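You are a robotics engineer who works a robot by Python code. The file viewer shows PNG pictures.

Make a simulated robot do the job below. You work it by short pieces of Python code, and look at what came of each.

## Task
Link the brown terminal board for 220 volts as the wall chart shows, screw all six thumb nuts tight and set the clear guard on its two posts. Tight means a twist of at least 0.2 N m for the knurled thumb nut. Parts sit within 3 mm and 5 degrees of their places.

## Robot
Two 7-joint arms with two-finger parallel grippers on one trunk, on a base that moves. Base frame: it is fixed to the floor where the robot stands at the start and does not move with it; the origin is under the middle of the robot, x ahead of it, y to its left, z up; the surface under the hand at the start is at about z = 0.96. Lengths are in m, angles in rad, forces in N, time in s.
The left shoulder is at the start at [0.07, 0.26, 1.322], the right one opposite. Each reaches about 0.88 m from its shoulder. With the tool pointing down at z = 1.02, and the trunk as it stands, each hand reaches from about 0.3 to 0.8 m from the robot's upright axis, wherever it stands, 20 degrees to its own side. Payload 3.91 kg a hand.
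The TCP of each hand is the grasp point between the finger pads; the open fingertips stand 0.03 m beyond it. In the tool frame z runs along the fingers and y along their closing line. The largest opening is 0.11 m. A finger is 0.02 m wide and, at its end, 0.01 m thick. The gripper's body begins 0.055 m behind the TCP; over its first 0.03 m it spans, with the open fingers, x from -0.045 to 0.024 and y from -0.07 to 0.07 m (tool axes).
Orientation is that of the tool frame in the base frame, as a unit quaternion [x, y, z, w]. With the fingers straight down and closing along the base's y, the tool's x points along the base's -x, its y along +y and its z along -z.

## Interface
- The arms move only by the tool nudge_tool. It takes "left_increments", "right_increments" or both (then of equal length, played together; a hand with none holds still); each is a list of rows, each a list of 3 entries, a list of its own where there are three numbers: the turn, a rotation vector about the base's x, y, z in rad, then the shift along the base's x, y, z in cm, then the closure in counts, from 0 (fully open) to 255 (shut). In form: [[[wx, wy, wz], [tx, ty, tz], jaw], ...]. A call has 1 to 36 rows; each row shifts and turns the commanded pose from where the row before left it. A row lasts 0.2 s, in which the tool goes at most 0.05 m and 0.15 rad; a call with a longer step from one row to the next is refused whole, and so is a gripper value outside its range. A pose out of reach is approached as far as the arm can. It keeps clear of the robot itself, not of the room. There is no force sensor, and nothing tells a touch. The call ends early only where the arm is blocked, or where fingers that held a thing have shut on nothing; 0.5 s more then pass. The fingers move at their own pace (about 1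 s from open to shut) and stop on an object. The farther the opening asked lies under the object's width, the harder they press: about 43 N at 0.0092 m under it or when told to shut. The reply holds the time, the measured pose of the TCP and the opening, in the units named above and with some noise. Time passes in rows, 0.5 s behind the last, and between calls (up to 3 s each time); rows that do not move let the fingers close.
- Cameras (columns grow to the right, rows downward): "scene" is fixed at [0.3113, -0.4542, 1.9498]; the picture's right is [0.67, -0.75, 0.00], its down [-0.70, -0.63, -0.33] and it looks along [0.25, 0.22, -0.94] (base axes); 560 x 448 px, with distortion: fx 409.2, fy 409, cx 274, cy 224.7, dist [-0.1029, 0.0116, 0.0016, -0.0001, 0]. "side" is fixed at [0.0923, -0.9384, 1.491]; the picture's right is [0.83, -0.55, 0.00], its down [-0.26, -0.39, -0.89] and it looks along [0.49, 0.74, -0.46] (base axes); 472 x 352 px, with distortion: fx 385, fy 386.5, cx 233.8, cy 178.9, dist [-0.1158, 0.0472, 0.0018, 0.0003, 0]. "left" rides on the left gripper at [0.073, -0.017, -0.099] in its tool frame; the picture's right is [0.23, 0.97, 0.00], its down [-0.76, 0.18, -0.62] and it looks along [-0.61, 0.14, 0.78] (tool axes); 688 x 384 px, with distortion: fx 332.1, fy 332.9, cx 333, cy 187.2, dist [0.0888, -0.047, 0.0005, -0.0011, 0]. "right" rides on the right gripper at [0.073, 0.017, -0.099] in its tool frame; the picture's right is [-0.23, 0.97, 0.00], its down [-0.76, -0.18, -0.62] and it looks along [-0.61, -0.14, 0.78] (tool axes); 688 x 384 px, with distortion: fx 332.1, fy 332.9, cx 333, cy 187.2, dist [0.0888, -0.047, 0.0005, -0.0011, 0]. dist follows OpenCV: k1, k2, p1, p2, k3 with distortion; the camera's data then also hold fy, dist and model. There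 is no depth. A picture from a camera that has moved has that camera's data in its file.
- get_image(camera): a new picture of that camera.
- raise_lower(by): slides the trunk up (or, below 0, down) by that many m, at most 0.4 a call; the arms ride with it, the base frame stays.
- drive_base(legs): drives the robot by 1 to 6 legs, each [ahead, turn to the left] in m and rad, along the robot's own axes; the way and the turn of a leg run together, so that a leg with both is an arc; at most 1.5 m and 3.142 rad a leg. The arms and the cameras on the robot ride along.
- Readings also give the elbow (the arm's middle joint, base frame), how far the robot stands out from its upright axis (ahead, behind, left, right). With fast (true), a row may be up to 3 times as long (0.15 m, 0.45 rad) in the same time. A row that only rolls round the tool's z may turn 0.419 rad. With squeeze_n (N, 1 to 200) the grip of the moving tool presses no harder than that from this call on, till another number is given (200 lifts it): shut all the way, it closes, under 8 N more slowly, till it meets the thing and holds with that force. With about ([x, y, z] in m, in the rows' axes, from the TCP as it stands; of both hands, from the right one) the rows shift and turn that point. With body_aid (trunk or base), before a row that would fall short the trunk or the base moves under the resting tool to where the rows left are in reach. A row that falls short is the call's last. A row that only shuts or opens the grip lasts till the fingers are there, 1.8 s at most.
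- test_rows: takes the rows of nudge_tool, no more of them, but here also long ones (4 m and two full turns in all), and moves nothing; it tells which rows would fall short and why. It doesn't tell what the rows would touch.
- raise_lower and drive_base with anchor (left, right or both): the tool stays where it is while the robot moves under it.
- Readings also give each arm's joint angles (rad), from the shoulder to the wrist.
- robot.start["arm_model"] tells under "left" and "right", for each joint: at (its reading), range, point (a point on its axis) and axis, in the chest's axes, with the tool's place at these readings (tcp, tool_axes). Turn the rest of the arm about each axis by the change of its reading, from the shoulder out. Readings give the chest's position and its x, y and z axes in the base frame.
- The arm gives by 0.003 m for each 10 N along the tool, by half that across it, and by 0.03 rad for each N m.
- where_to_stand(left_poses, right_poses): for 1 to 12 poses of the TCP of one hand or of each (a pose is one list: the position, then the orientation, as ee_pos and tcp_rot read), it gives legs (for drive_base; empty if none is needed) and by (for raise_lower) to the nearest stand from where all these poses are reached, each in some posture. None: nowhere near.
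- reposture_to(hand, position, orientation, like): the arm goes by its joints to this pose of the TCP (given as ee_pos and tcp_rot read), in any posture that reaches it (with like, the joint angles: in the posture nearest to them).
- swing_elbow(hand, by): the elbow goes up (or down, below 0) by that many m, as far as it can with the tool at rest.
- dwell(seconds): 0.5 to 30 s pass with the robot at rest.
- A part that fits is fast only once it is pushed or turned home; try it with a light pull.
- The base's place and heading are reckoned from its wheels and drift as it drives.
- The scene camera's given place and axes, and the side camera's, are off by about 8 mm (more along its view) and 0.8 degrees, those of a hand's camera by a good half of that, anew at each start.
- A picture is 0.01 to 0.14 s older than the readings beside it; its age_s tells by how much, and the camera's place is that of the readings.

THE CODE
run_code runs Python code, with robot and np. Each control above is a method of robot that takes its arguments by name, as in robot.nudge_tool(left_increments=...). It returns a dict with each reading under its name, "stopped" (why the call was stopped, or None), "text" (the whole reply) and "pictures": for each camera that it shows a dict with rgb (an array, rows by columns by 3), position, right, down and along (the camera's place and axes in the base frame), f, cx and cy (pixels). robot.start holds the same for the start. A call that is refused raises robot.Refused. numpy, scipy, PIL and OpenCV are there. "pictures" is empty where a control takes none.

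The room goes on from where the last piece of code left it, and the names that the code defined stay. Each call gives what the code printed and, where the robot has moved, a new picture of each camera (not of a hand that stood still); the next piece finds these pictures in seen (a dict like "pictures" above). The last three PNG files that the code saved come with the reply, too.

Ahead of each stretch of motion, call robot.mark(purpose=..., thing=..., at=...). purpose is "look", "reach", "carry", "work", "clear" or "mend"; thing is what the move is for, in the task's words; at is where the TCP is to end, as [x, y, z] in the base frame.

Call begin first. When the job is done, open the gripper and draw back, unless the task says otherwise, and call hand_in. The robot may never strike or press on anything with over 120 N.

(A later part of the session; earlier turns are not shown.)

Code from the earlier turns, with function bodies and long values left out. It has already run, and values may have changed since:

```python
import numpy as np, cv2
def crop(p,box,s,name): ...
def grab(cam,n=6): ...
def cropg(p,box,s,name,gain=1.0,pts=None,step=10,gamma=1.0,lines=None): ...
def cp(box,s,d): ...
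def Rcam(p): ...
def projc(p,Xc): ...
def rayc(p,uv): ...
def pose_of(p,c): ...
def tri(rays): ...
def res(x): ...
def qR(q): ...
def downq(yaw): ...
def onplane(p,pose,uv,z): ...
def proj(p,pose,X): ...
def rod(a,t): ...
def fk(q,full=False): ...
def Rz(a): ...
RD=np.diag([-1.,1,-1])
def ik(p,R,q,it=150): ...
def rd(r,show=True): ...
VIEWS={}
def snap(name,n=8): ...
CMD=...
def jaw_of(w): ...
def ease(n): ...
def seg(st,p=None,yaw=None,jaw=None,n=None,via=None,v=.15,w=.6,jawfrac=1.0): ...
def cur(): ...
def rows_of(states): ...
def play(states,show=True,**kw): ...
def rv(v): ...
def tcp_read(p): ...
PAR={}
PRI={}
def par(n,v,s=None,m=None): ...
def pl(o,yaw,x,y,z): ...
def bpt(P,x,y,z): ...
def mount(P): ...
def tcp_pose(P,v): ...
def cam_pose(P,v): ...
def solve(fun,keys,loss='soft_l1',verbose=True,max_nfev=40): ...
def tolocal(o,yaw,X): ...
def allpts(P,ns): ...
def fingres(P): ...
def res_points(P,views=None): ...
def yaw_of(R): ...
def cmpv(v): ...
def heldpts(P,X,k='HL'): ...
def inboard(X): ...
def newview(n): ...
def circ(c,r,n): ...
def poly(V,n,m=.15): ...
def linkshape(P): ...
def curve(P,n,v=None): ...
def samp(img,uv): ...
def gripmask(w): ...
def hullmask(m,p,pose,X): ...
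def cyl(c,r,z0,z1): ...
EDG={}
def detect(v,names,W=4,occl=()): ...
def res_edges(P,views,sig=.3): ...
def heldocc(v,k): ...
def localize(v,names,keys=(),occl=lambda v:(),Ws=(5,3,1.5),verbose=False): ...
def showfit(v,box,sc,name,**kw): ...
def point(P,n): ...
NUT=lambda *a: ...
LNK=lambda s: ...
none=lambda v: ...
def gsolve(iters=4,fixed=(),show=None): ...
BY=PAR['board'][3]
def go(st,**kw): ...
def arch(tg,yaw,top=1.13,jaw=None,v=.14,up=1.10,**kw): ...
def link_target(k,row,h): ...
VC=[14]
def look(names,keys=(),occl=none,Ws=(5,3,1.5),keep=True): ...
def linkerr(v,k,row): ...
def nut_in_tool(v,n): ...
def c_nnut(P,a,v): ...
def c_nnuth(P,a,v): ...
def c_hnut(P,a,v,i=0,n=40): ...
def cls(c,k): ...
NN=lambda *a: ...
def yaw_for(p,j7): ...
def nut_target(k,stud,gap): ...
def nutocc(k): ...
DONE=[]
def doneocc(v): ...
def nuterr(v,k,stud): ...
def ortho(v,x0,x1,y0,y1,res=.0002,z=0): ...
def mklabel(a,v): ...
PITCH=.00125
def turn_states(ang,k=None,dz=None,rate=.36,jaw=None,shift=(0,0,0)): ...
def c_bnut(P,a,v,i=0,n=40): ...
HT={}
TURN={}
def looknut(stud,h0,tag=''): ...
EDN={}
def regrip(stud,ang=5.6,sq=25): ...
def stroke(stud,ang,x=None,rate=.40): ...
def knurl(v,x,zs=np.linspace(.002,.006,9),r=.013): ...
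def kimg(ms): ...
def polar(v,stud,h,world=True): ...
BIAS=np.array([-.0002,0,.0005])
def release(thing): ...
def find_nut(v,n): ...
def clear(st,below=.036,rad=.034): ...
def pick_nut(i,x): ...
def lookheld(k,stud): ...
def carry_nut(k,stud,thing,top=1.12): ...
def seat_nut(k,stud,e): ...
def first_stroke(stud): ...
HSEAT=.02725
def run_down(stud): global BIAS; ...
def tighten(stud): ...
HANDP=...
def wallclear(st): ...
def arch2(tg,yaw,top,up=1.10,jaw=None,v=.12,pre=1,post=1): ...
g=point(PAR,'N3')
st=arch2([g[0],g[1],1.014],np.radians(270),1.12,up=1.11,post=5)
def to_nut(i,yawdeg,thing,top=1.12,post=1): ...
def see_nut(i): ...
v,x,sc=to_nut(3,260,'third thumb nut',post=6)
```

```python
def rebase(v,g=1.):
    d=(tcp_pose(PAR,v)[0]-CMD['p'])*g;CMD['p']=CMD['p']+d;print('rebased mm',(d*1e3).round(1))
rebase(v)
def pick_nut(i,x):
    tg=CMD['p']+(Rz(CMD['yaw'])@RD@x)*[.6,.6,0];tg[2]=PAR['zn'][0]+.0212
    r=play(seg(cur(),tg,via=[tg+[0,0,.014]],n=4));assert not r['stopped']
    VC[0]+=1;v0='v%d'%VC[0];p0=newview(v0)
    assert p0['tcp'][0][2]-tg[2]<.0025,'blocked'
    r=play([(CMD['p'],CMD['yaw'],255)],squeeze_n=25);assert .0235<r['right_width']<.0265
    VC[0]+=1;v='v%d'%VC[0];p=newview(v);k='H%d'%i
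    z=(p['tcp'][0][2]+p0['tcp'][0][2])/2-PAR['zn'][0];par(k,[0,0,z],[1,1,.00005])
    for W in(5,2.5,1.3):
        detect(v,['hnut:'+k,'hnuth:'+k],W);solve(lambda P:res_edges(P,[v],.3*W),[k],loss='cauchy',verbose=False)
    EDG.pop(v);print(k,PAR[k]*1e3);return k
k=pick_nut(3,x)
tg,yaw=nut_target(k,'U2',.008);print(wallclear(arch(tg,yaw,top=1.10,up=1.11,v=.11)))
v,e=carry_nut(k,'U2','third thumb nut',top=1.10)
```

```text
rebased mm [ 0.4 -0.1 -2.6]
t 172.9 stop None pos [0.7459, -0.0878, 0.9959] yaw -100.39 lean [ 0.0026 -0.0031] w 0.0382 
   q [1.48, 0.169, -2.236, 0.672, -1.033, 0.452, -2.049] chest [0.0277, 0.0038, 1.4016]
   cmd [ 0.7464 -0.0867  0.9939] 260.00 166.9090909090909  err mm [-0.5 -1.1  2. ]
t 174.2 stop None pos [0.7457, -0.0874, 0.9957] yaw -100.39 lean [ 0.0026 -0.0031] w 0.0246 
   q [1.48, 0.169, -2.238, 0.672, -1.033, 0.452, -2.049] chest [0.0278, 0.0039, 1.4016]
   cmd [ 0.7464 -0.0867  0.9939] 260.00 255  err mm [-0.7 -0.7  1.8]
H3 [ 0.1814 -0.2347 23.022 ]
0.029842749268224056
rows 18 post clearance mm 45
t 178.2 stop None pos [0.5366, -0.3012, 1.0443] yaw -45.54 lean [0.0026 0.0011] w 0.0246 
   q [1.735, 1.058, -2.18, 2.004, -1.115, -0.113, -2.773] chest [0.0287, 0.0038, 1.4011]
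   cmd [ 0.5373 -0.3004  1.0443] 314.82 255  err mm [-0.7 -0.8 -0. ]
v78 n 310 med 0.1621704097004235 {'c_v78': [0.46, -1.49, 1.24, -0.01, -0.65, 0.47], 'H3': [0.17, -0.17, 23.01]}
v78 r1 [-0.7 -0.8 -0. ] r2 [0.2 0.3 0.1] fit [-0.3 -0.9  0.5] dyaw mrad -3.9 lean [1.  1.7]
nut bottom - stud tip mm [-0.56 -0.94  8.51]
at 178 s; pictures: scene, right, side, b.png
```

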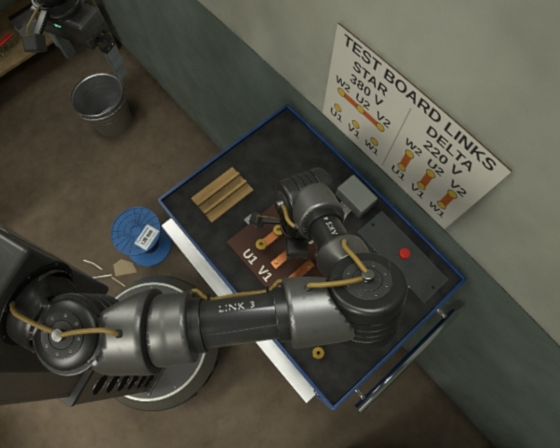

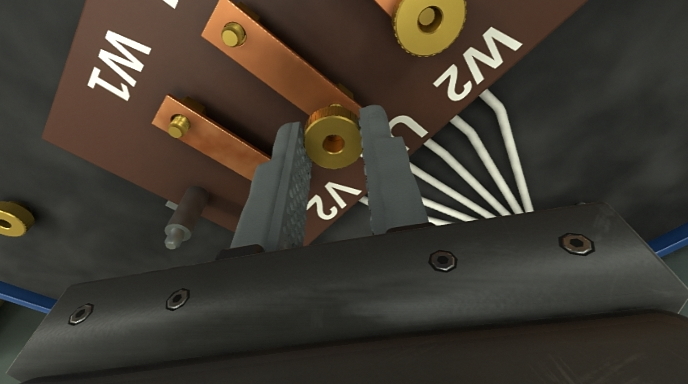

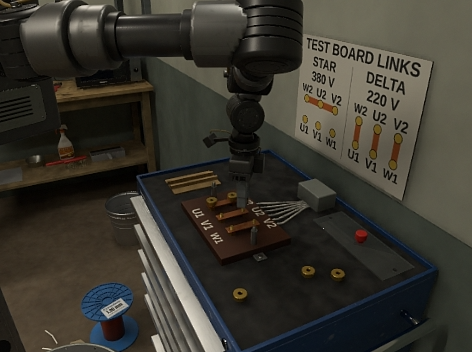

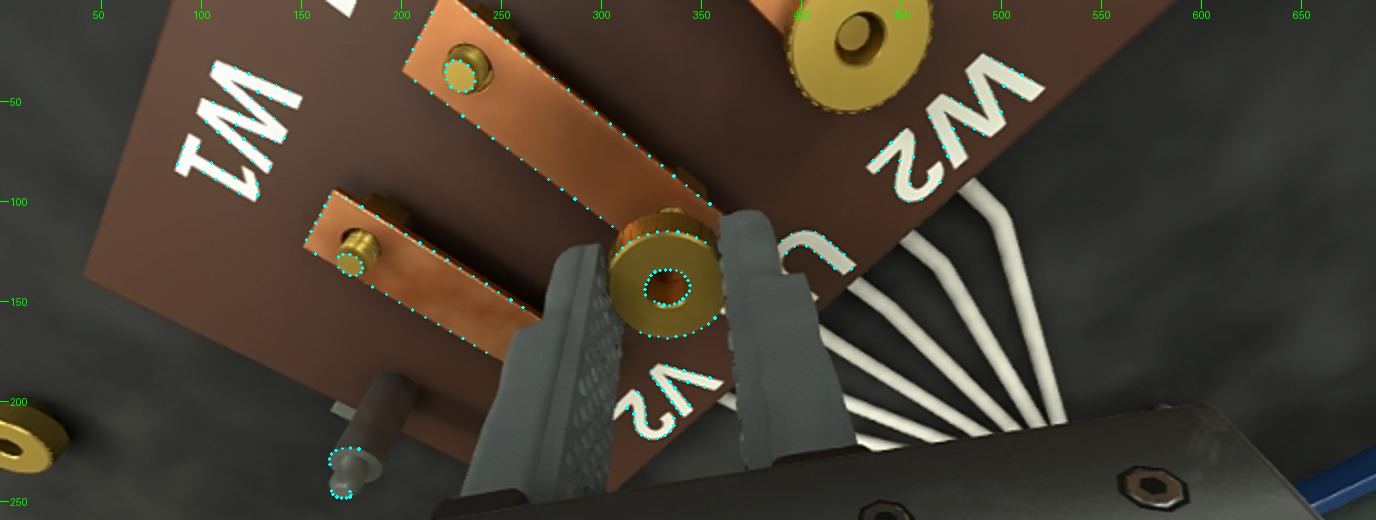

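```python
v,e=seat_nut(k,'U2',e)
assert e[2]<-.0017 and np.hypot(*e[:2])<.0009
robot.mark(purpose='work',thing='screw the third thumb nut tight on U2',at=(CMD['p']-[0,0,.005]).tolist())
m=first_stroke('U2')
```

```text
v79 n 308 med 0.16281537118636433 {'c_v79': [-0.34, -1.44, 0.75, 0.42, -0.83, 0.9], 'H3': [0.18, -0.2, 23.02]}
v79 r1 [ 0.2 -0.8  0.4] r2 [ 0.1 -0.3 -0.3] fit [ 0.6 -1.4  1. ] dyaw mrad -5.3 lean [1.6 2.3]
nut bottom - stud tip mm [ 0.55 -0.92  3.46]
v80 n 304 med 0.16877732712817925 {'c_v80': [-0.7, -1.76, 0.89, 0.02, -0.49, 0.12], 'H3': [0.19, -0.17, 23.02]}
v80 r1 [ 0.3 -1.7  2.1] r2 [ 0.   0.3 -0.1] fit [ 0.2 -1.2  1.1] dyaw mrad -5.4 lean [1.1 1.5]
nut bottom - stud tip mm [-0.12 -0.18  1.91]
t 180.5 stop None pos [0.5367, -0.3011, 1.0326] yaw -45.54 lean [0.0015 0.0037] w 0.0246 
   q [1.702, 1.047, -2.182, 1.981, -1.089, -0.131, -2.784] chest [0.0287, 0.0033, 1.4003]
   cmd [ 0.5373 -0.2993  1.031 ] 314.82 255  err mm [-0.6 -1.8  1.6]
v81 n 298 med 0.1574843941320924 {'c_v81': [0.25, -1.15, 0.21, 0.76, -0.54, -0.01], 'H3': [0.18, -0.18, 23.02]}
v81 r1 [-0.6 -1.8  1.6] r2 [-0.  -0.2  1.8] fit [ 0.4 -1.6  1.7] dyaw mrad -5.9 lean [-0.2  2.8]
nut bottom - stud tip mm [ 0.24 -0.52 -3.6 ]
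v82 tip turn 0.00 h 32.40 inTool [ 0.7 -0.  22.1] err [ 0.4 -1.6  1.7] lag -6.0 lean [0. 3.] w 0.0246 q135,7 1.702 -2.182 -1.089 -2.784 n 293 med 0.15
v83 turn turn 5.60 h 31.28 inTool [ 0.7 -0.  22.1] err [ 0.3 -1.6  0.7] lag -6.6 lean [-4.  2.] w 0.0246 q135,7 1.485 -1.859 -1.248 2.789 n 256 med 0.19
sank mm 1.1168599482564296
at 185 s; pictures: scene, right, side, a.png
```

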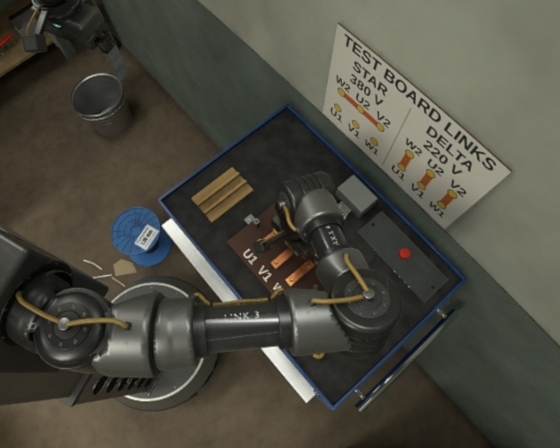

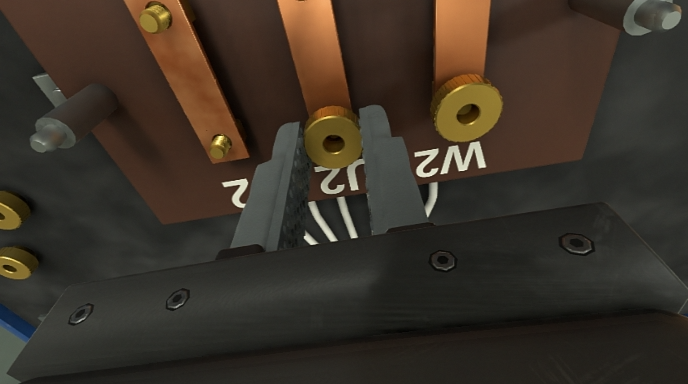

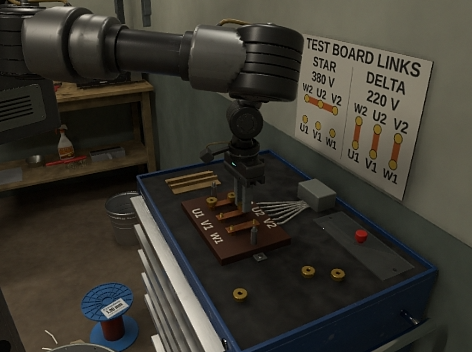

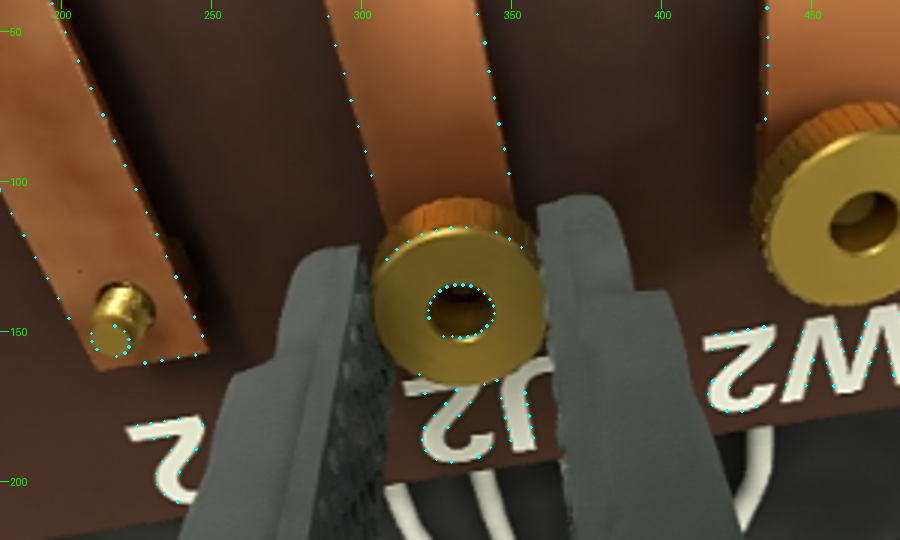

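```python
TAIL=[.1,.06,.03,.015,.012,.012]
def slowstroke(stud,ang,x,sink,tag):
    st=turn_states(-(ang-sum(TAIL)),x,dz=-sink,rate=.38);p,y,j=st[-1]
    for d in TAIL: y-=d;st.append((p,y,j))
    TURN[stud]+=ang;r=go(st,show=False);assert not r['stopped'];return looknut(stud,HT[stud]-sink,tag)
def run_down(stud,m,baseline=False):
    global BIAS
    BIAS=m['err']*[.7,.7,0]+[0,0,-.0003]
    while (HT[stud]-HSEAT)/PITCH*2*np.pi>4.3:
        h0=HT[stud];m=regrip(stud);assert abs(m['h']-h0)<.0006 and abs(m['x'][0])<.0025,'nut moved'
        BIAS+=.3*(m['err']-[0,0,.0005]-BIAS)
        m2=slowstroke(stud,5.6,m['x'],.00111,'free-slow') if baseline and h0<.0295 else stroke(stud,5.6,m['x'])
        assert m['h']-m2['h']>.0008,'not sinking'
def tighten(stud):
    a=max(25.7-TURN[stud],(HT[stud]-HSEAT)/PITCH*2*np.pi)
    m=regrip(stud,min(5.6,a+1.3),sq=200)
    m=slowstroke(stud,a+1.0,m['x'],HT[stud]-HSEAT,'tight')
    cropg(VIEWS[m['v']],(180,40,480,220),2,'a.png',pts=np.vstack([e[1] for e in EDN[m['v']].values()]),step=50);return m
run_down('U2',m,True);m=tighten('U2')
```

```text
v84 grip turn 5.60 h 31.23 inTool [-0.8 -0.  22.3] err [-0.4 -0.6  0.9] lag -4.9 lean [-2. -2.] w 0.0246 q135,7 1.695 -2.176 -1.084 -2.784 n 298 med 0.14
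v85 turn turn 11.20 h 30.03 inTool [-0.8  0.  22.3] err [-0.4 -0.6  0.9] lag -3.7 lean [ 0. -2.] w 0.0246 q135,7 1.471 -1.841 -1.253 2.779 n 256 med 0.18
v86 grip turn 11.20 h 30.17 inTool [-1.   0.  21.2] err [-0.7 -0.3  0.2] lag -5.7 lean [-2. -0.] w 0.0252 q135,7 1.695 -2.183 -1.079 -2.784 n 303 med 0.15
v87 turn turn 16.80 h 29.01 inTool [-1.   0.  21.2] err [-0.8 -0.3  0.2] lag -5.4 lean [-2.  0.] w 0.0252 q135,7 1.463 -1.834 -1.255 2.782 n 257 med 0.15
v88 grip turn 16.80 h 28.99 inTool [-1.1  0.  22.6] err [-1.  -0.1  1.4] lag -3.3 lean [-2. -4.] w 0.0245 q135,7 1.695 -2.187 -1.072 -2.789 n 303 med 0.17
v89 free-slow turn 22.40 h 27.86 inTool [-0.9  0.  22.4] err [-0.9  0.2  1.2] lag -4.4 lean [-5. -0.] w 0.0246 q135,7 1.454 -1.826 -1.257 2.779 n 256 med 0.18
v90 grip turn 22.40 h 27.98 inTool [ 0.3 -0.  21.9] err [-0.6 -0.8  1.2] lag -2.4 lean [-5.  1.] w 0.0238 q135,7 1.627 -2.082 -1.133 -1.799 n 306 med 0.13
v91 tight turn 26.70 h 27.27 inTool [-1.2  0.1 20.8] err [-1.9 -1.2  0.1] lag 13.8 lean [-1.  3.] w 0.0239 q135,7 1.461 -1.84 -1.253 2.466 n 249 med 0.21
at 220 s; pictures: scene, right, side, a.png
```

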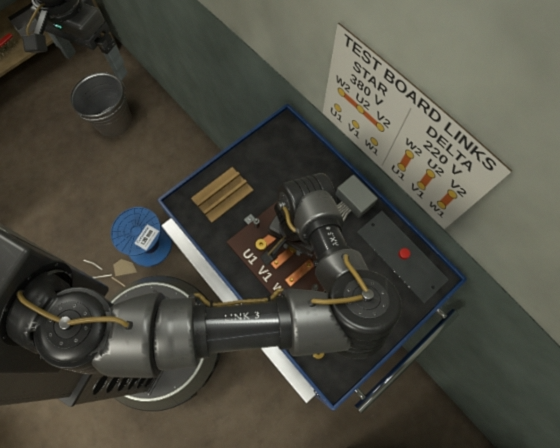

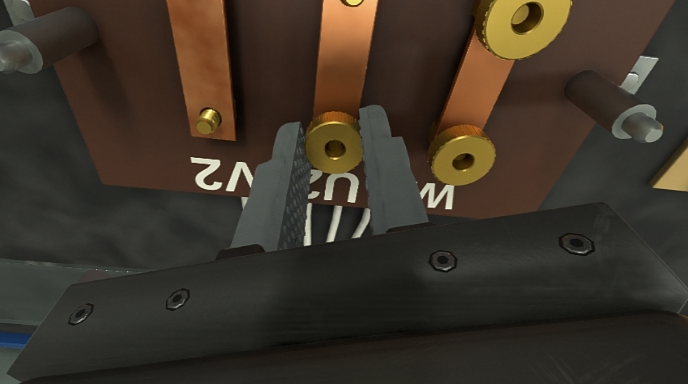

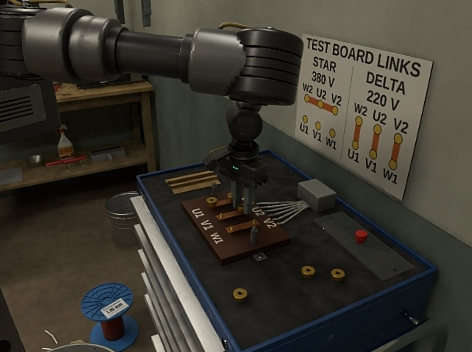

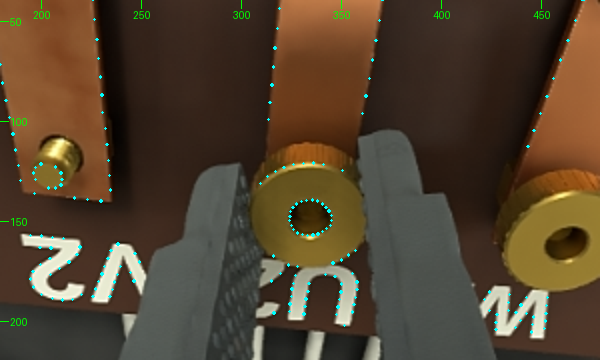

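```python
release('third thumb nut');DONE.append('U2')
m=looknut('U2',HT['U2'],'free')
v,x,sc=to_nut(4,150,'fourth thumb nut',top=1.11,post=2)
```

```text
v92 free turn 26.70 h 27.17 inTool [-1.8 -0.9 20.7] err [-2.7 -0.4 -0.1] lag -4.9 lean [-0.  4.] w 0.0386 q135,7 1.459 -1.84 -1.251 2.484 n 236 med 0.21
rows 21 post clearance mm 37
wall 0.13625992413464827
t 224.9 stop None pos [0.5353, -0.5279, 1.0147] yaw 149.73 lean [ 0.0019 -0.0005] w 0.0386 
   q [1.662, 1.424, -2.161, 1.543, -1.073, 0.03, -0.668] chest [0.0288, 0.0036, 1.4011]
   cmd [ 0.5374 -0.5282  1.014 ] 150.00 166.9090909090909  err mm [-2.1  0.3  0.7]
nut found at offset mm -0.8 1.2 score 0.98
nut in tool mm [ 0.65 -1.46 41.52]
at 225 s; pictures: scene, right, side, a.png
```

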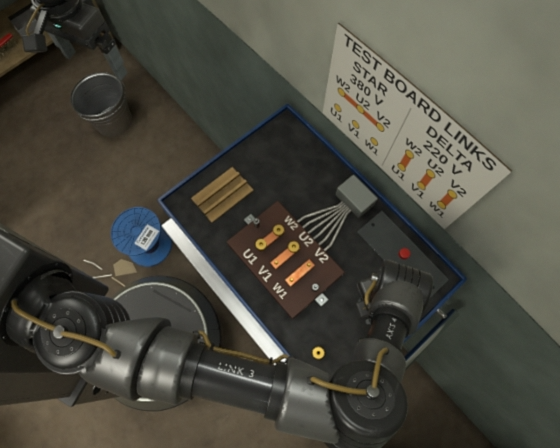

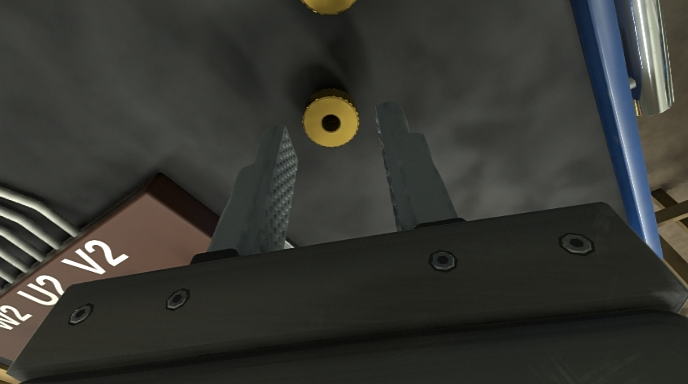

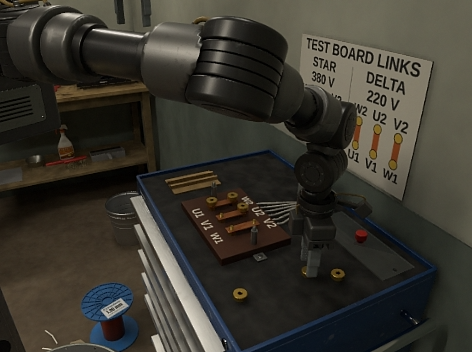

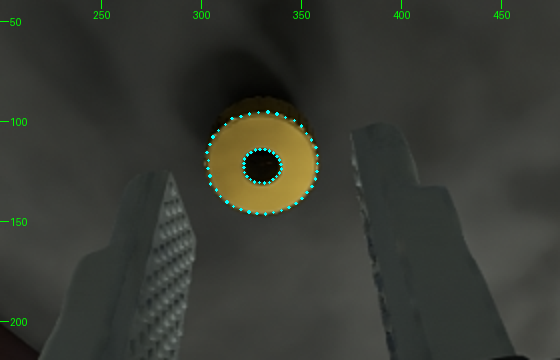

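```python
rebase(v,.8)
def fixz(k): PAR[k][2]-=.0006;PAR[k][0]+=.00036;PRI[k][0][2]=PAR[k][2]
k=pick_nut(4,x);fixz(k)
v,e=carry_nut(k,'V2','fourth thumb nut',top=1.11)
```

```text
rebased mm [-1.3  0.2  0.2]
t 226.1 stop None pos [0.5355, -0.5282, 0.9937] yaw 149.73 lean [ 0.0019 -0.0005] w 0.0386 
   q [1.597, 1.398, -2.175, 1.513, -0.997, 0.038, -0.663] chest [0.029, 0.0034, 1.4011]
   cmd [ 0.5368 -0.5274  0.9939] 150.00 166.9090909090909  err mm [-1.3 -0.8 -0.2]
t 227.3 stop None pos [0.5351, -0.5278, 0.9933] yaw 149.62 lean [0. 0.] w 0.0247 
   q [1.595, 1.4, -2.173, 1.522, -0.995, 0.028, -0.66] chest [0.029, 0.0034, 1.4011]
   cmd [ 0.5368 -0.5274  0.9939] 150.00 255  err mm [-1.7 -0.4 -0.6]
H4 [ 0.5569 -0.1078 20.2955]
rows 26 post clearance mm 15
t 232.9 stop None pos [0.5312, -0.3584, 1.0412] yaw -55.28 lean [0.0009 0.0018] w 0.0247 
   q [1.646, 1.222, -2.047, 1.958, -1.183, -0.126, -2.789] chest [0.0284, 0.0036, 1.4025]
   cmd [ 0.53   -0.3567  1.041 ] 305.12 255  err mm [ 1.2 -1.7  0.2]
v96 n 204 med 0.14970042637682185 {'c_v96': [1.41, -0.47, -1.48, 0.49, 0.54, -0.73], 'H4': [0.95, -0.07, 19.7]}
v96 r1 [ 1.2 -1.7  0.2] r2 [ 0.5 -1.1  0.9] fit [ 1.3 -0.9 -0.2] dyaw mrad -7.9 lean [ 0.5 -0.3]
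nut bottom - stud tip mm [ 1.01 -0.81  7.82]
at 233 s; pictures: scene, right, side, b.png
```

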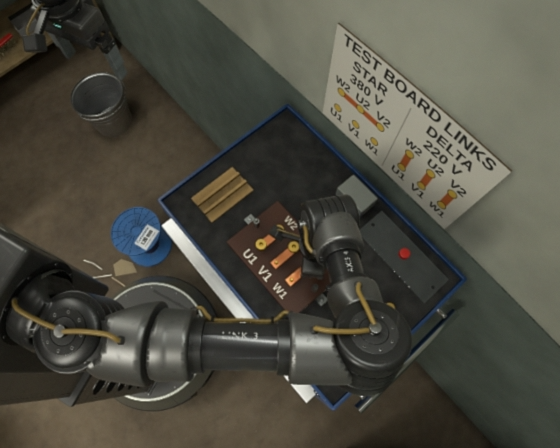

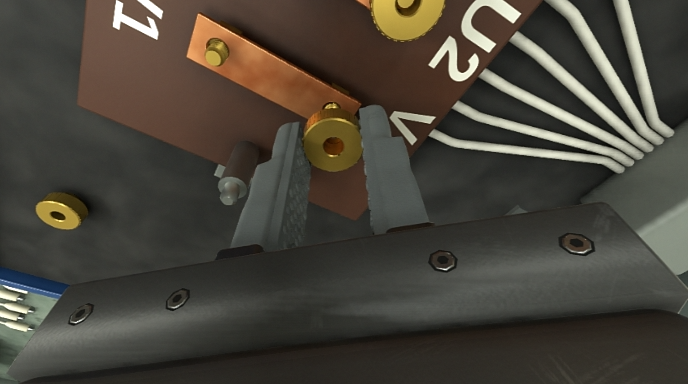

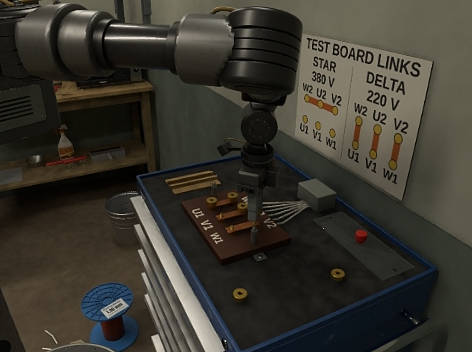

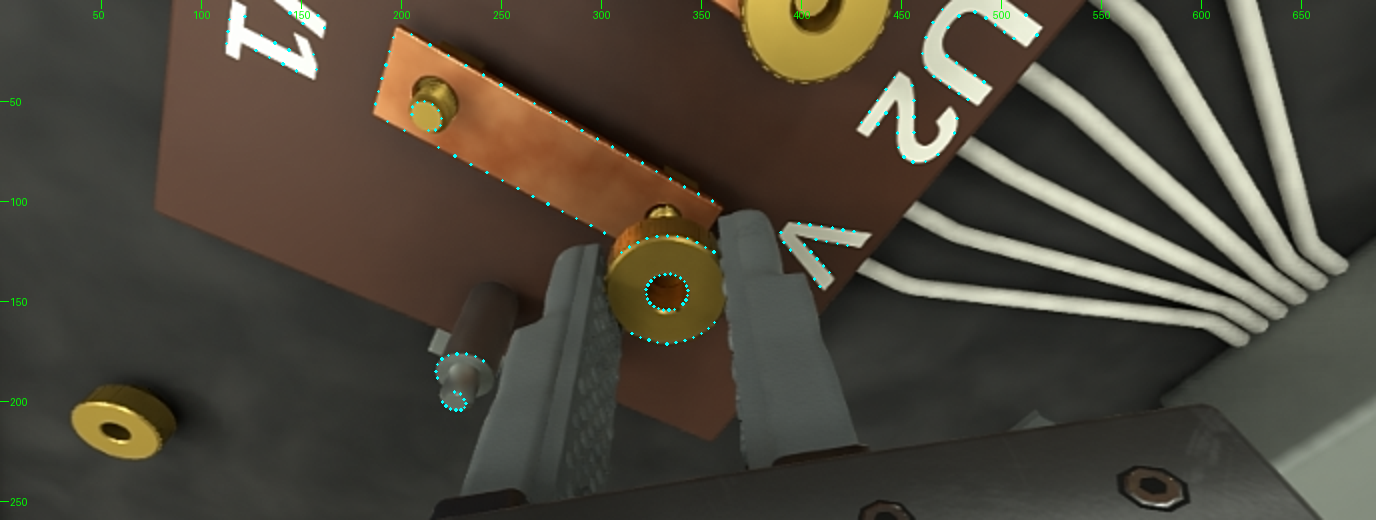

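```python
v,e=seat_nut(k,'V2',e)
assert e[2]<-.0015 and np.hypot(*e[:2])<.0009
robot.mark(purpose='work',thing='screw the fourth thumb nut tight on V2',at=(CMD['p']-[0,0,.004]).tolist())
m=first_stroke('V2')
```

```text
v97 n 204 med 0.13591001233327793 {'c_v97': [1.23, 0.05, 0.83, -0.21, -0.21, -1.01], 'H4': [0.94, -0.06, 19.7]}
v97 r1 [ 0.3 -1.2  2.1] r2 [ 0.6 -0.9  0.6] fit [ 0.2 -1.3  0.4] dyaw mrad -6.6 lean [0.6 0.4]
nut bottom - stud tip mm [-0.61 -0.81  3.53]
v98 n 204 med 0.13241370345047265 {'c_v98': [0.56, -0.26, -1.25, -0.69, -1.38, -0.15], 'H4': [0.94, -0.06, 19.7]}
v98 r1 [ 1.2 -1.2  0.3] r2 [ 1.4 -0.1  0. ] fit [ 0.6 -2.  -0. ] dyaw mrad -6.5 lean [ 1.  -0.2]
nut bottom - stud tip mm [ 0.07 -1.05  1.43]
t 235.3 stop None pos [0.5301, -0.3565, 1.0312] yaw -55.28 lean [0. 0.] w 0.0245 
   q [1.616, 1.213, -2.051, 1.944, -1.155, -0.141, -2.798] chest [0.0279, 0.0035, 1.4026]
   cmd [ 0.5298 -0.3553  1.0288] 305.12 255  err mm [ 0.3 -1.2  2.4]
v99 n 200 med 0.14149047174749688 {'c_v99': [0.41, 0.11, -0.24, 0.08, -0.87, -0.66], 'H4': [1.1, -0.09, 19.7]}
v99 r1 [ 0.3 -1.2  2.4] r2 [ 0.6 -0.5  1.7] fit [ 0.5 -1.7  1.4] dyaw mrad -6.5 lean [-0.5 -0.1]
nut bottom - stud tip mm [-0.09 -0.13 -2.82]
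v100 tip turn 0.00 h 32.35 inTool [ 1.1 -0.  19.6] err [ 0.6 -1.6  1.4] lag -6.7 lean [0. 1.] w 0.0245 q135,7 1.616 -2.051 -1.155 -2.798 n 196 med 0.17
v101 turn turn 5.60 h 31.23 inTool [ 1.1 -0.  19.6] err [ 0.5 -1.5  0.7] lag -0.4 lean [-3.  5.] w 0.0245 q135,7 1.431 -1.796 -1.253 2.784 n 203 med 0.18
sank mm 1.116382995970274
at 239 s; pictures: scene, right, side, a.png
```

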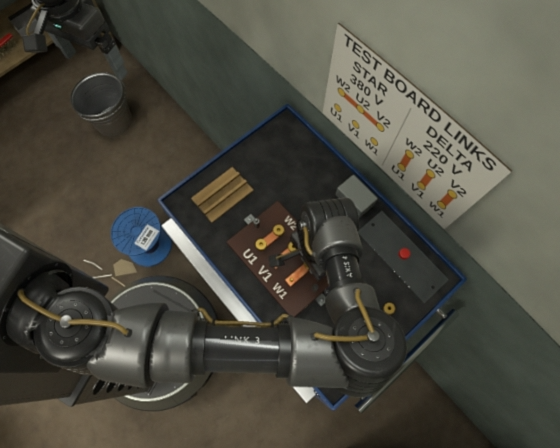

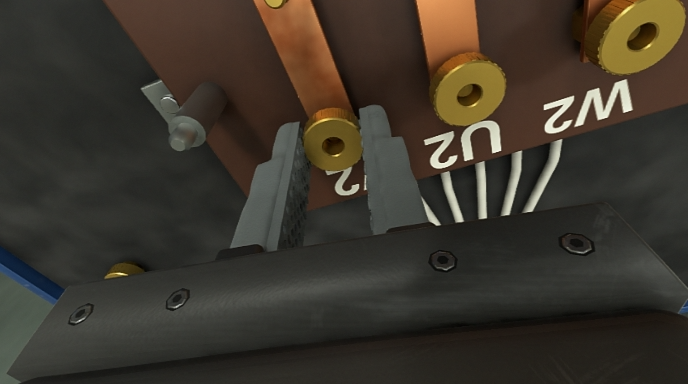

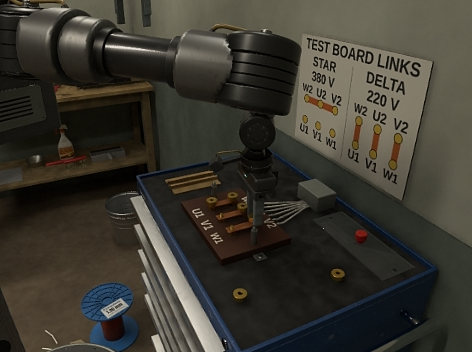

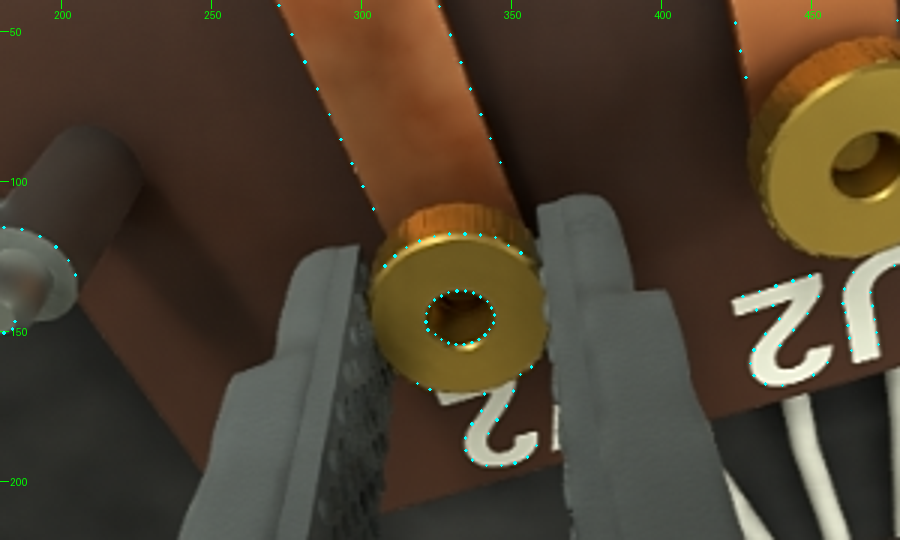

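```python
run_down('V2',m);m=tighten('V2')
```

```text
v102 grip turn 5.60 h 31.24 inTool [-1.7  0.1 21.4] err [-0.7  0.2  0.1] lag -1.3 lean [-3. -1.] w 0.0249 q135,7 1.632 -2.066 -1.15 -2.793 n 206 med 0.17
v103 turn turn 11.20 h 30.07 inTool [-1.7  0.  21.5] err [-0.7  0.3  0.2] lag -6.3 lean [-2.  2.] w 0.0249 q135,7 1.428 -1.791 -1.255 2.793 n 208 med 0.16
v104 grip turn 11.20 h 30.04 inTool [ 0.3  0.  21.3] err [ 0.2 -1.  -0. ] lag -6.9 lean [-1. -1.] w 0.025 q135,7 1.639 -2.084 -1.14 -2.794 n 200 med 0.16
v105 turn turn 16.80 h 28.91 inTool [ 0.2  0.  21.4] err [ 0.1 -0.9  0.1] lag -4.5 lean [-1.  1.] w 0.025 q135,7 1.428 -1.798 -1.246 2.784 n 206 med 0.16
v106 grip turn 16.80 h 28.97 inTool [ 0.3  0.  21.2] err [ 0.2 -1.  -0.1] lag -7.2 lean [-0.  2.] w 0.0244 q135,7 1.616 -2.065 -1.141 -2.796 n 198 med 0.16
v107 turn turn 22.40 h 27.82 inTool [ 0.2  0.  21.3] err [ 0.2 -1.  -0.1] lag -7.7 lean [-1.  1.] w 0.0244 q135,7 1.403 -1.772 -1.251 2.779 n 209 med 0.18
v108 grip turn 22.40 h 27.98 inTool [ 0.7 -0.1 21.5] err [-0.1 -1.4  0.3] lag -2.2 lean [-1.  3.] w 0.0244 q135,7 1.613 -2.046 -1.161 -1.796 n 234 med 0.12
v109 tight turn 26.70 h 27.27 inTool [ 0.9 -0.  21.2] err [ 0.1 -1.7 -0. ] lag 7.2 lean [-1.  1.] w 0.0249 q135,7 1.436 -1.815 -1.237 2.47 n 235 med 0.19
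at 272 s; pictures: scene, right, side, a.png
```

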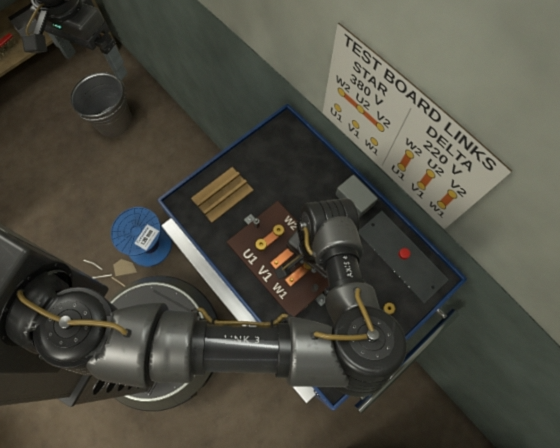

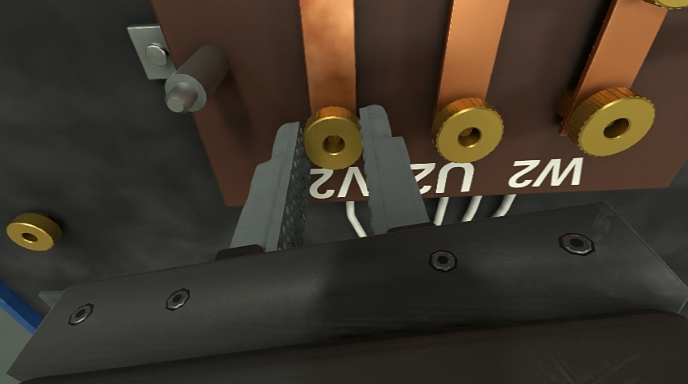

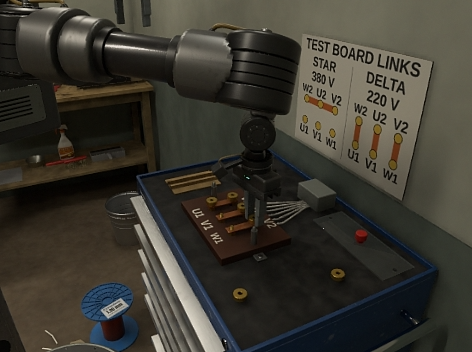

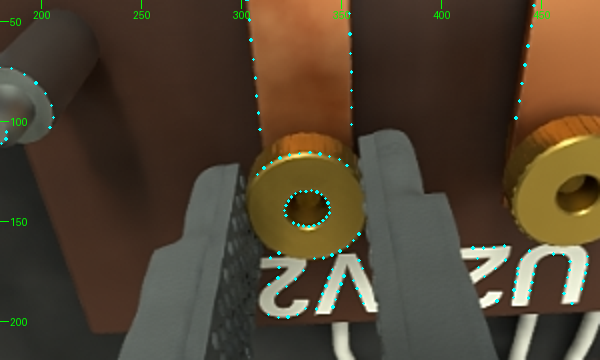

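```python
def more(stud,ds=(.03,.05,.03,.015,.012,.012)):
    p,y,j=cur();st=[]
    for d in ds: y-=d;st.append((p,y,j))
    TURN[stud]+=sum(ds);r=go(st,show=False);return looknut(stud,HT[stud],'more')
m=more('V2')
if m['lag']<.010: m=more('V2')
```

```text
v110 more turn 26.85 h 27.16 inTool [ 0.3  0.  21.3] err [-0.4 -1.7 -0. ] lag 8.2 lean [-1.  2.] w 0.0246 q135,7 1.426 -1.801 -1.244 2.62 n 229 med 0.18
v111 more turn 27.00 h 27.25 inTool [ 0.7  0.  21.2] err [-0.2 -1.8 -0.1] lag 4.5 lean [-7.  5.] w 0.0241 q135,7 1.415 -1.787 -1.248 2.775 n 210 med 0.19
at 275 s; pictures: scene, right, side
```

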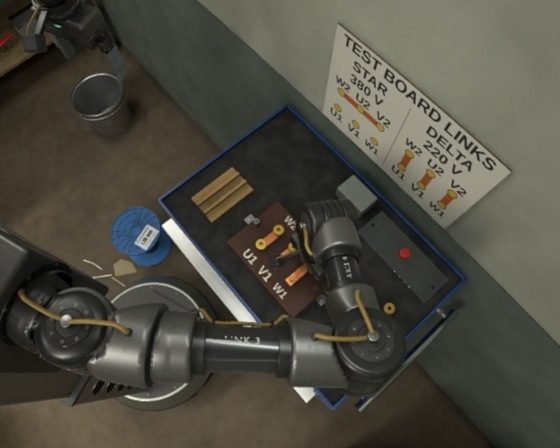

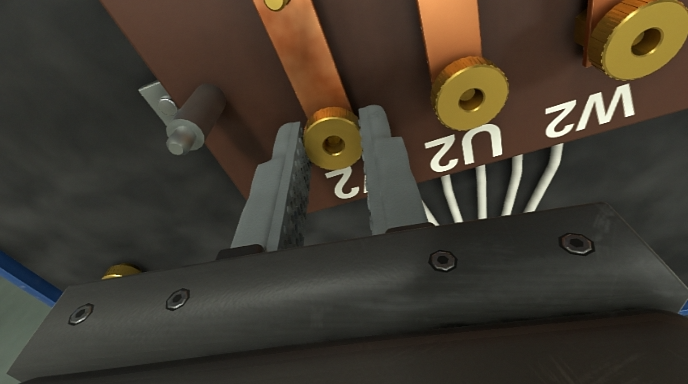

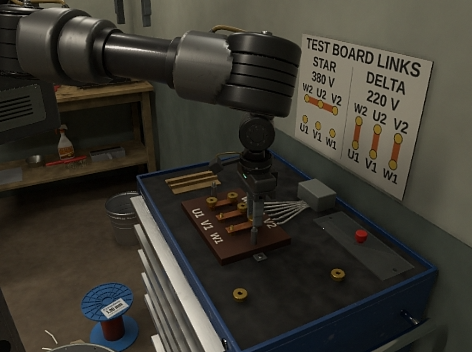

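```python
release('fourth thumb nut');DONE.append('V2')
m=looknut('V2',HT['V2'],'free')
v,x,sc=to_nut(5,150,'fifth thumb nut',top=1.10,post=2)
```

```text
v112 free turn 27.00 h 27.33 inTool [-0.  -1.4 21. ] err [-0.3 -0.4 -0.2] lag -5.9 lean [-1. -2.] w 0.0383 q135,7 1.414 -1.785 -1.246 2.782 n 245 med 0.20
rows 24 post clearance mm 14
wall 0.0887374167452365
t 281.3 stop None pos [0.5784, -0.5694, 1.0146] yaw 149.73 lean [ 0.0077 -0.0021] w 0.0383 
   q [1.553, 1.319, -2.075, 1.223, -1.08, 0.168, -0.841] chest [0.0288, 0.0033, 1.4009]
   cmd [ 0.5799 -0.568   1.014 ] 150.00 166.9090909090909  err mm [-1.5 -1.4  0.6]
nut found at offset mm -0.4 1.2 score 0.99
nut in tool mm [ 0.2  -2.35 41.13]
at 281 s; pictures: scene, right, side, a.png
```

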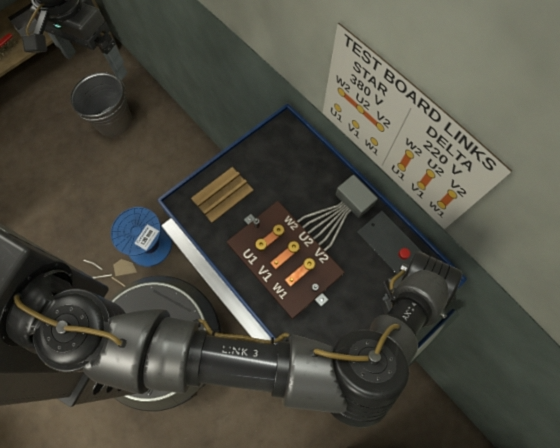

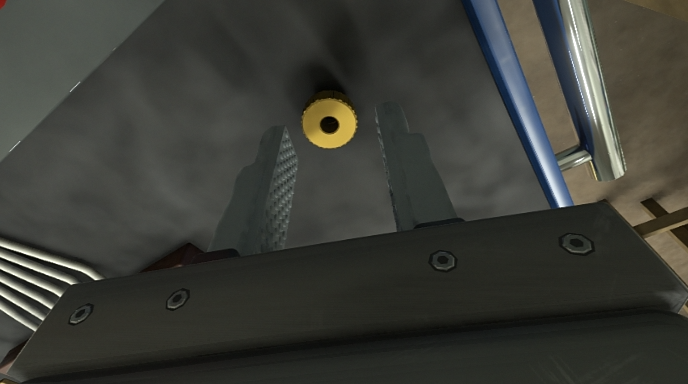

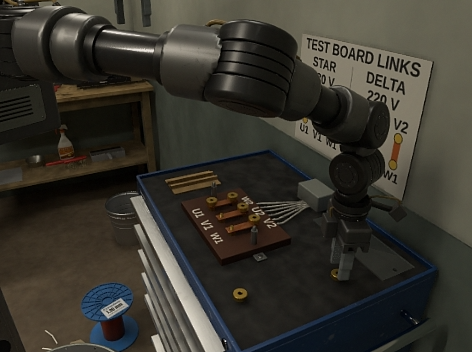

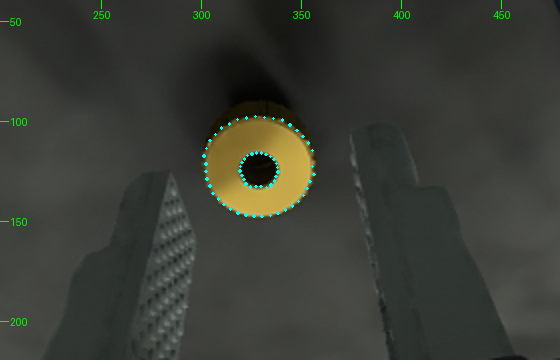

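```python
rebase(v,.6)
k=pick_nut(5,x*1.4);fixz(k)
v,e=carry_nut(k,'V1','fifth thumb nut',top=1.11)
```

```text
rebased mm [-0.7 -0.5 -0.1]
t 282.3 stop None pos [0.5814, -0.5683, 0.994] yaw 149.73 lean [ 0.0082 -0.0002] w 0.0383 
   q [1.489, 1.292, -2.077, 1.194, -1.018, 0.183, -0.827] chest [0.0289, 0.0033, 1.4009]
   cmd [ 0.5803 -0.5669  0.9939] 150.00 166.9090909090909  err mm [ 1.1 -1.4  0.1]
t 283.4 stop None pos [0.5814, -0.568, 0.9943] yaw 149.73 lean [ 0.0077 -0.0021] w 0.0252 
   q [1.489, 1.292, -2.077, 1.194, -1.019, 0.185, -0.827] chest [0.0288, 0.0036, 1.4009]
   cmd [ 0.5803 -0.5669  0.9939] 150.00 255  err mm [ 1.1 -1.1  0.4]
H5 [-0.3213  0.0202 21.8134]
rows 29 post clearance mm 36
t 289.5 stop None pos [0.4832, -0.293, 1.0423] yaw -36.72 lean [ 0.0019 -0.0006] w 0.0252 
   q [1.628, 1.121, -2.066, 2.196, -1.189, -0.232, -2.796] chest [0.0298, 0.0024, 1.4029]
   cmd [ 0.4814 -0.2929  1.0425] 323.62 255  err mm [ 1.8 -0.1 -0.2]
v116 n 268 med 0.1724414147588668 {'c_v116': [-0.99, -0.93, -0.43, 0.03, -0.91, 0.39], 'H5': [0.04, 0.06, 21.22]}
v116 r1 [ 1.8 -0.1 -0.2] r2 [ 1.   0.8 -2. ] fit [ 1.4 -0.6 -0.7] dyaw mrad -6.3 lean [1.  0.2]
nut bottom - stud tip mm [ 1.12 -0.52  7.29]
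at 290 s; pictures: scene, right, side, b.png
```

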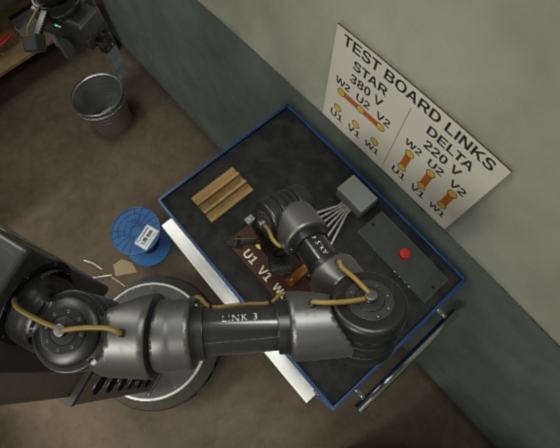

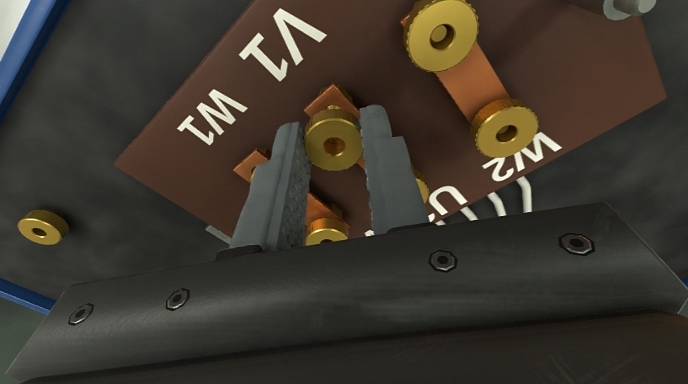

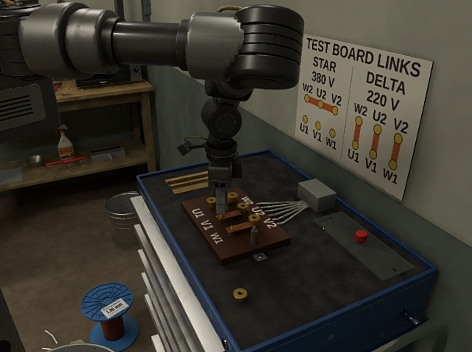

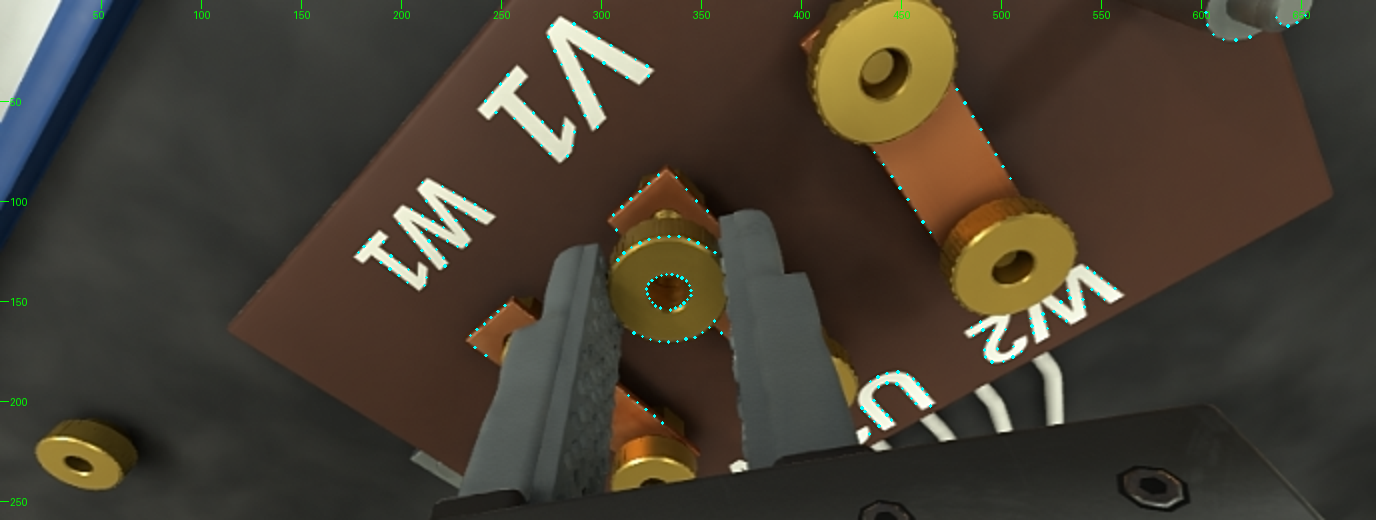

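```python
v,e=seat_nut(k,'V1',e)
assert e[2]<-.0015 and np.hypot(*e[:2])<.0009
robot.mark(purpose='work',thing='screw the fifth thumb nut tight on V1',at=(CMD['p']-[0,0,.004]).tolist())
m=first_stroke('V1')
assert abs(m['h']-.03125)<.0004
run_down('V1',m);m=tighten('V1')
```

```text
v117 n 266 med 0.1521692295573235 {'c_v117': [-1.19, -0.99, -0.29, 0.17, -0.4, -0.06], 'H5': [0.03, 0.05, 21.23]}
v117 r1 [ 1.5 -0.6 -0.1] r2 [ 1.3  0.5 -0.3] fit [ 1.6 -0.4 -0.3] dyaw mrad -7.6 lean [ 0.8 -0.8]
nut bottom - stud tip mm [ 0.66 -0.1   3.43]
t 291.2 stop None pos [0.4818, -0.2933, 1.0323] yaw -36.83 lean [ 0.0019 -0.0006] w 0.0252 
   q [1.599, 1.114, -2.068, 2.178, -1.166, -0.251, -2.81] chest [0.0292, 0.0039, 1.4033]
   cmd [ 0.4805 -0.2925  1.0306] 323.62 255  err mm [ 1.3 -0.8  1.7]
v118 n 259 med 0.16843807133289787 {'c_v118': [-1.15, -1.91, -0.13, 0.14, 0.07, -0.33], 'H5': [0.38, 0.06, 21.23]}
v118 r1 [ 1.3 -0.8  1.7] r2 [0.9 0.1 2.4] fit [ 1.3 -0.3  1.7] dyaw mrad -7.5 lean [-0.8  0.6]
nut bottom - stud tip mm [-0.18  0.3  -2.23]
v119 tip turn 0.00 h 32.23 inTool [ 0.  -0.1 21.8] err [ 1.3 -0.3  1.7] lag -7.4 lean [-1.  1.] w 0.0252 q135,7 1.599 -2.068 -1.166 -2.81 n 255 med 0.15
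v120 turn turn 5.60 h 31.24 inTool [ 0.  -0.  21.6] err [ 1.2 -0.3  0.6] lag -4.6 lean [-5. -1.] w 0.0252 q135,7 1.52 -1.953 -1.222 2.793 n 283 med 0.17
sank mm 0.9899194713312853
v121 grip turn 5.60 h 31.20 inTool [-0.4 -0.  20.9] err [ 0.4 -0.  -0.4] lag -3.8 lean [-6. -2.] w 0.0251 q135,7 1.618 -2.098 -1.15 -2.806 n 251 med 0.14
v122 turn turn 11.20 h 30.16 inTool [-0.7 -0.  20.9] err [ 0.2  0.1 -0.4] lag -10.4 lean [-2.  2.] w 0.0245 q135,7 1.511 -1.953 -1.22 2.793 n 289 med 0.15
v123 grip turn 11.20 h 30.06 inTool [-0.1 -0.  20.6] err [ 0.6 -0.1 -1. ] lag -3.7 lean [-3.  1.] w 0.0245 q135,7 1.6 -2.079 -1.157 -2.81 n 244 med 0.15
v124 turn turn 16.80 h 29.07 inTool [-0.1 -0.  20.5] err [ 0.6 -0.1 -0.9] lag -7.4 lean [-2. -0.] w 0.0244 q135,7 1.534 -1.988 -1.199 2.786 n 281 med 0.17
v125 grip turn 16.80 h 28.91 inTool [ 0.2 -0.  21.1] err [ 0.8 -0.2 -0.9] lag -8.7 lean [-3.  1.] w 0.025 q135,7 1.602 -2.087 -1.152 -2.808 n 242 med 0.14
v126 turn turn 22.40 h 27.89 inTool [ 0.3 -0.  21. ] err [ 1.  -0.2 -0.8] lag -8.7 lean [ 2. -0.] w 0.025 q135,7 1.508 -1.951 -1.218 2.784 n 276 med 0.18
v127 grip turn 22.40 h 27.85 inTool [ 0.6 -0.1 20.3] err [ 0.7 -0.8 -1.7] lag -6.2 lean [-3. -3.] w 0.0248 q135,7 1.599 -2.087 -1.145 -1.815 n 232 med 0.18
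v128 tight turn 26.70 h 27.39 inTool [-0.  -0.  19.7] err [ 0.2 -1.  -2.1] lag -0.5 lean [-3.  3.] w 0.0243 q135,7 1.508 -1.962 -1.213 2.484 n 265 med 0.16
at 328 s; pictures: scene, right, side, a.png
```

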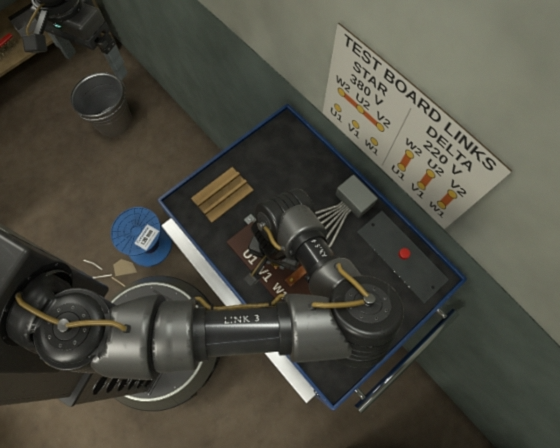

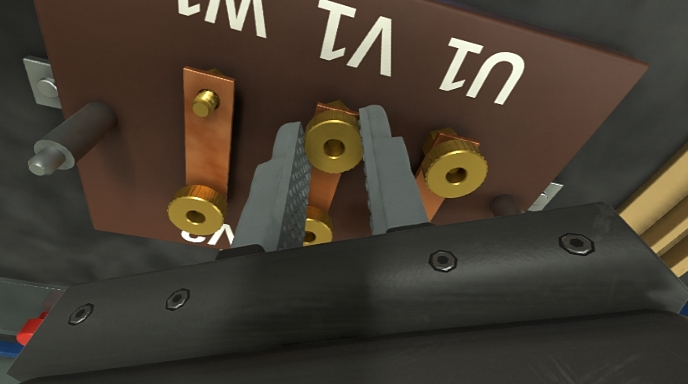

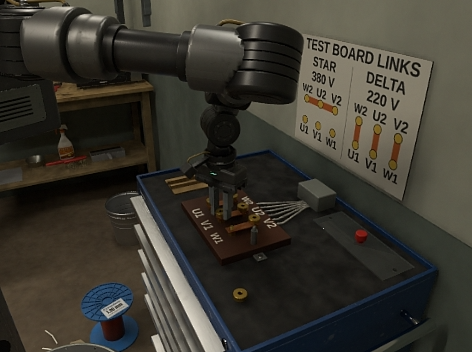

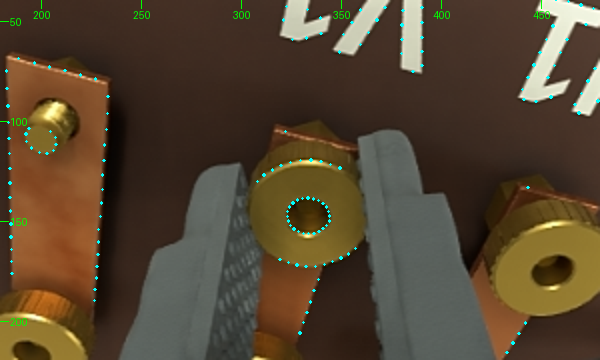

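```python
for i in range(3):
    m=more('V1',(.02,.03,.02,.012,.012))
    if m['lag']>.005: break
```

```text
v129 more turn 26.79 h 27.34 inTool [-0.2 -0.  19.8] err [ 0.2 -1.1 -2.1] lag 0.6 lean [2. 2.] w 0.0243 q135,7 1.504 -1.955 -1.216 2.576 n 268 med 0.16
v130 more turn 26.89 h 27.34 inTool [-0.2 -0.  19.8] err [ 0.3 -1.1 -2.1] lag 9.9 lean [4. 0.] w 0.0244 q135,7 1.527 -1.984 -1.201 2.655 n 272 med 0.15
at 331 s; pictures: scene, right, side
```

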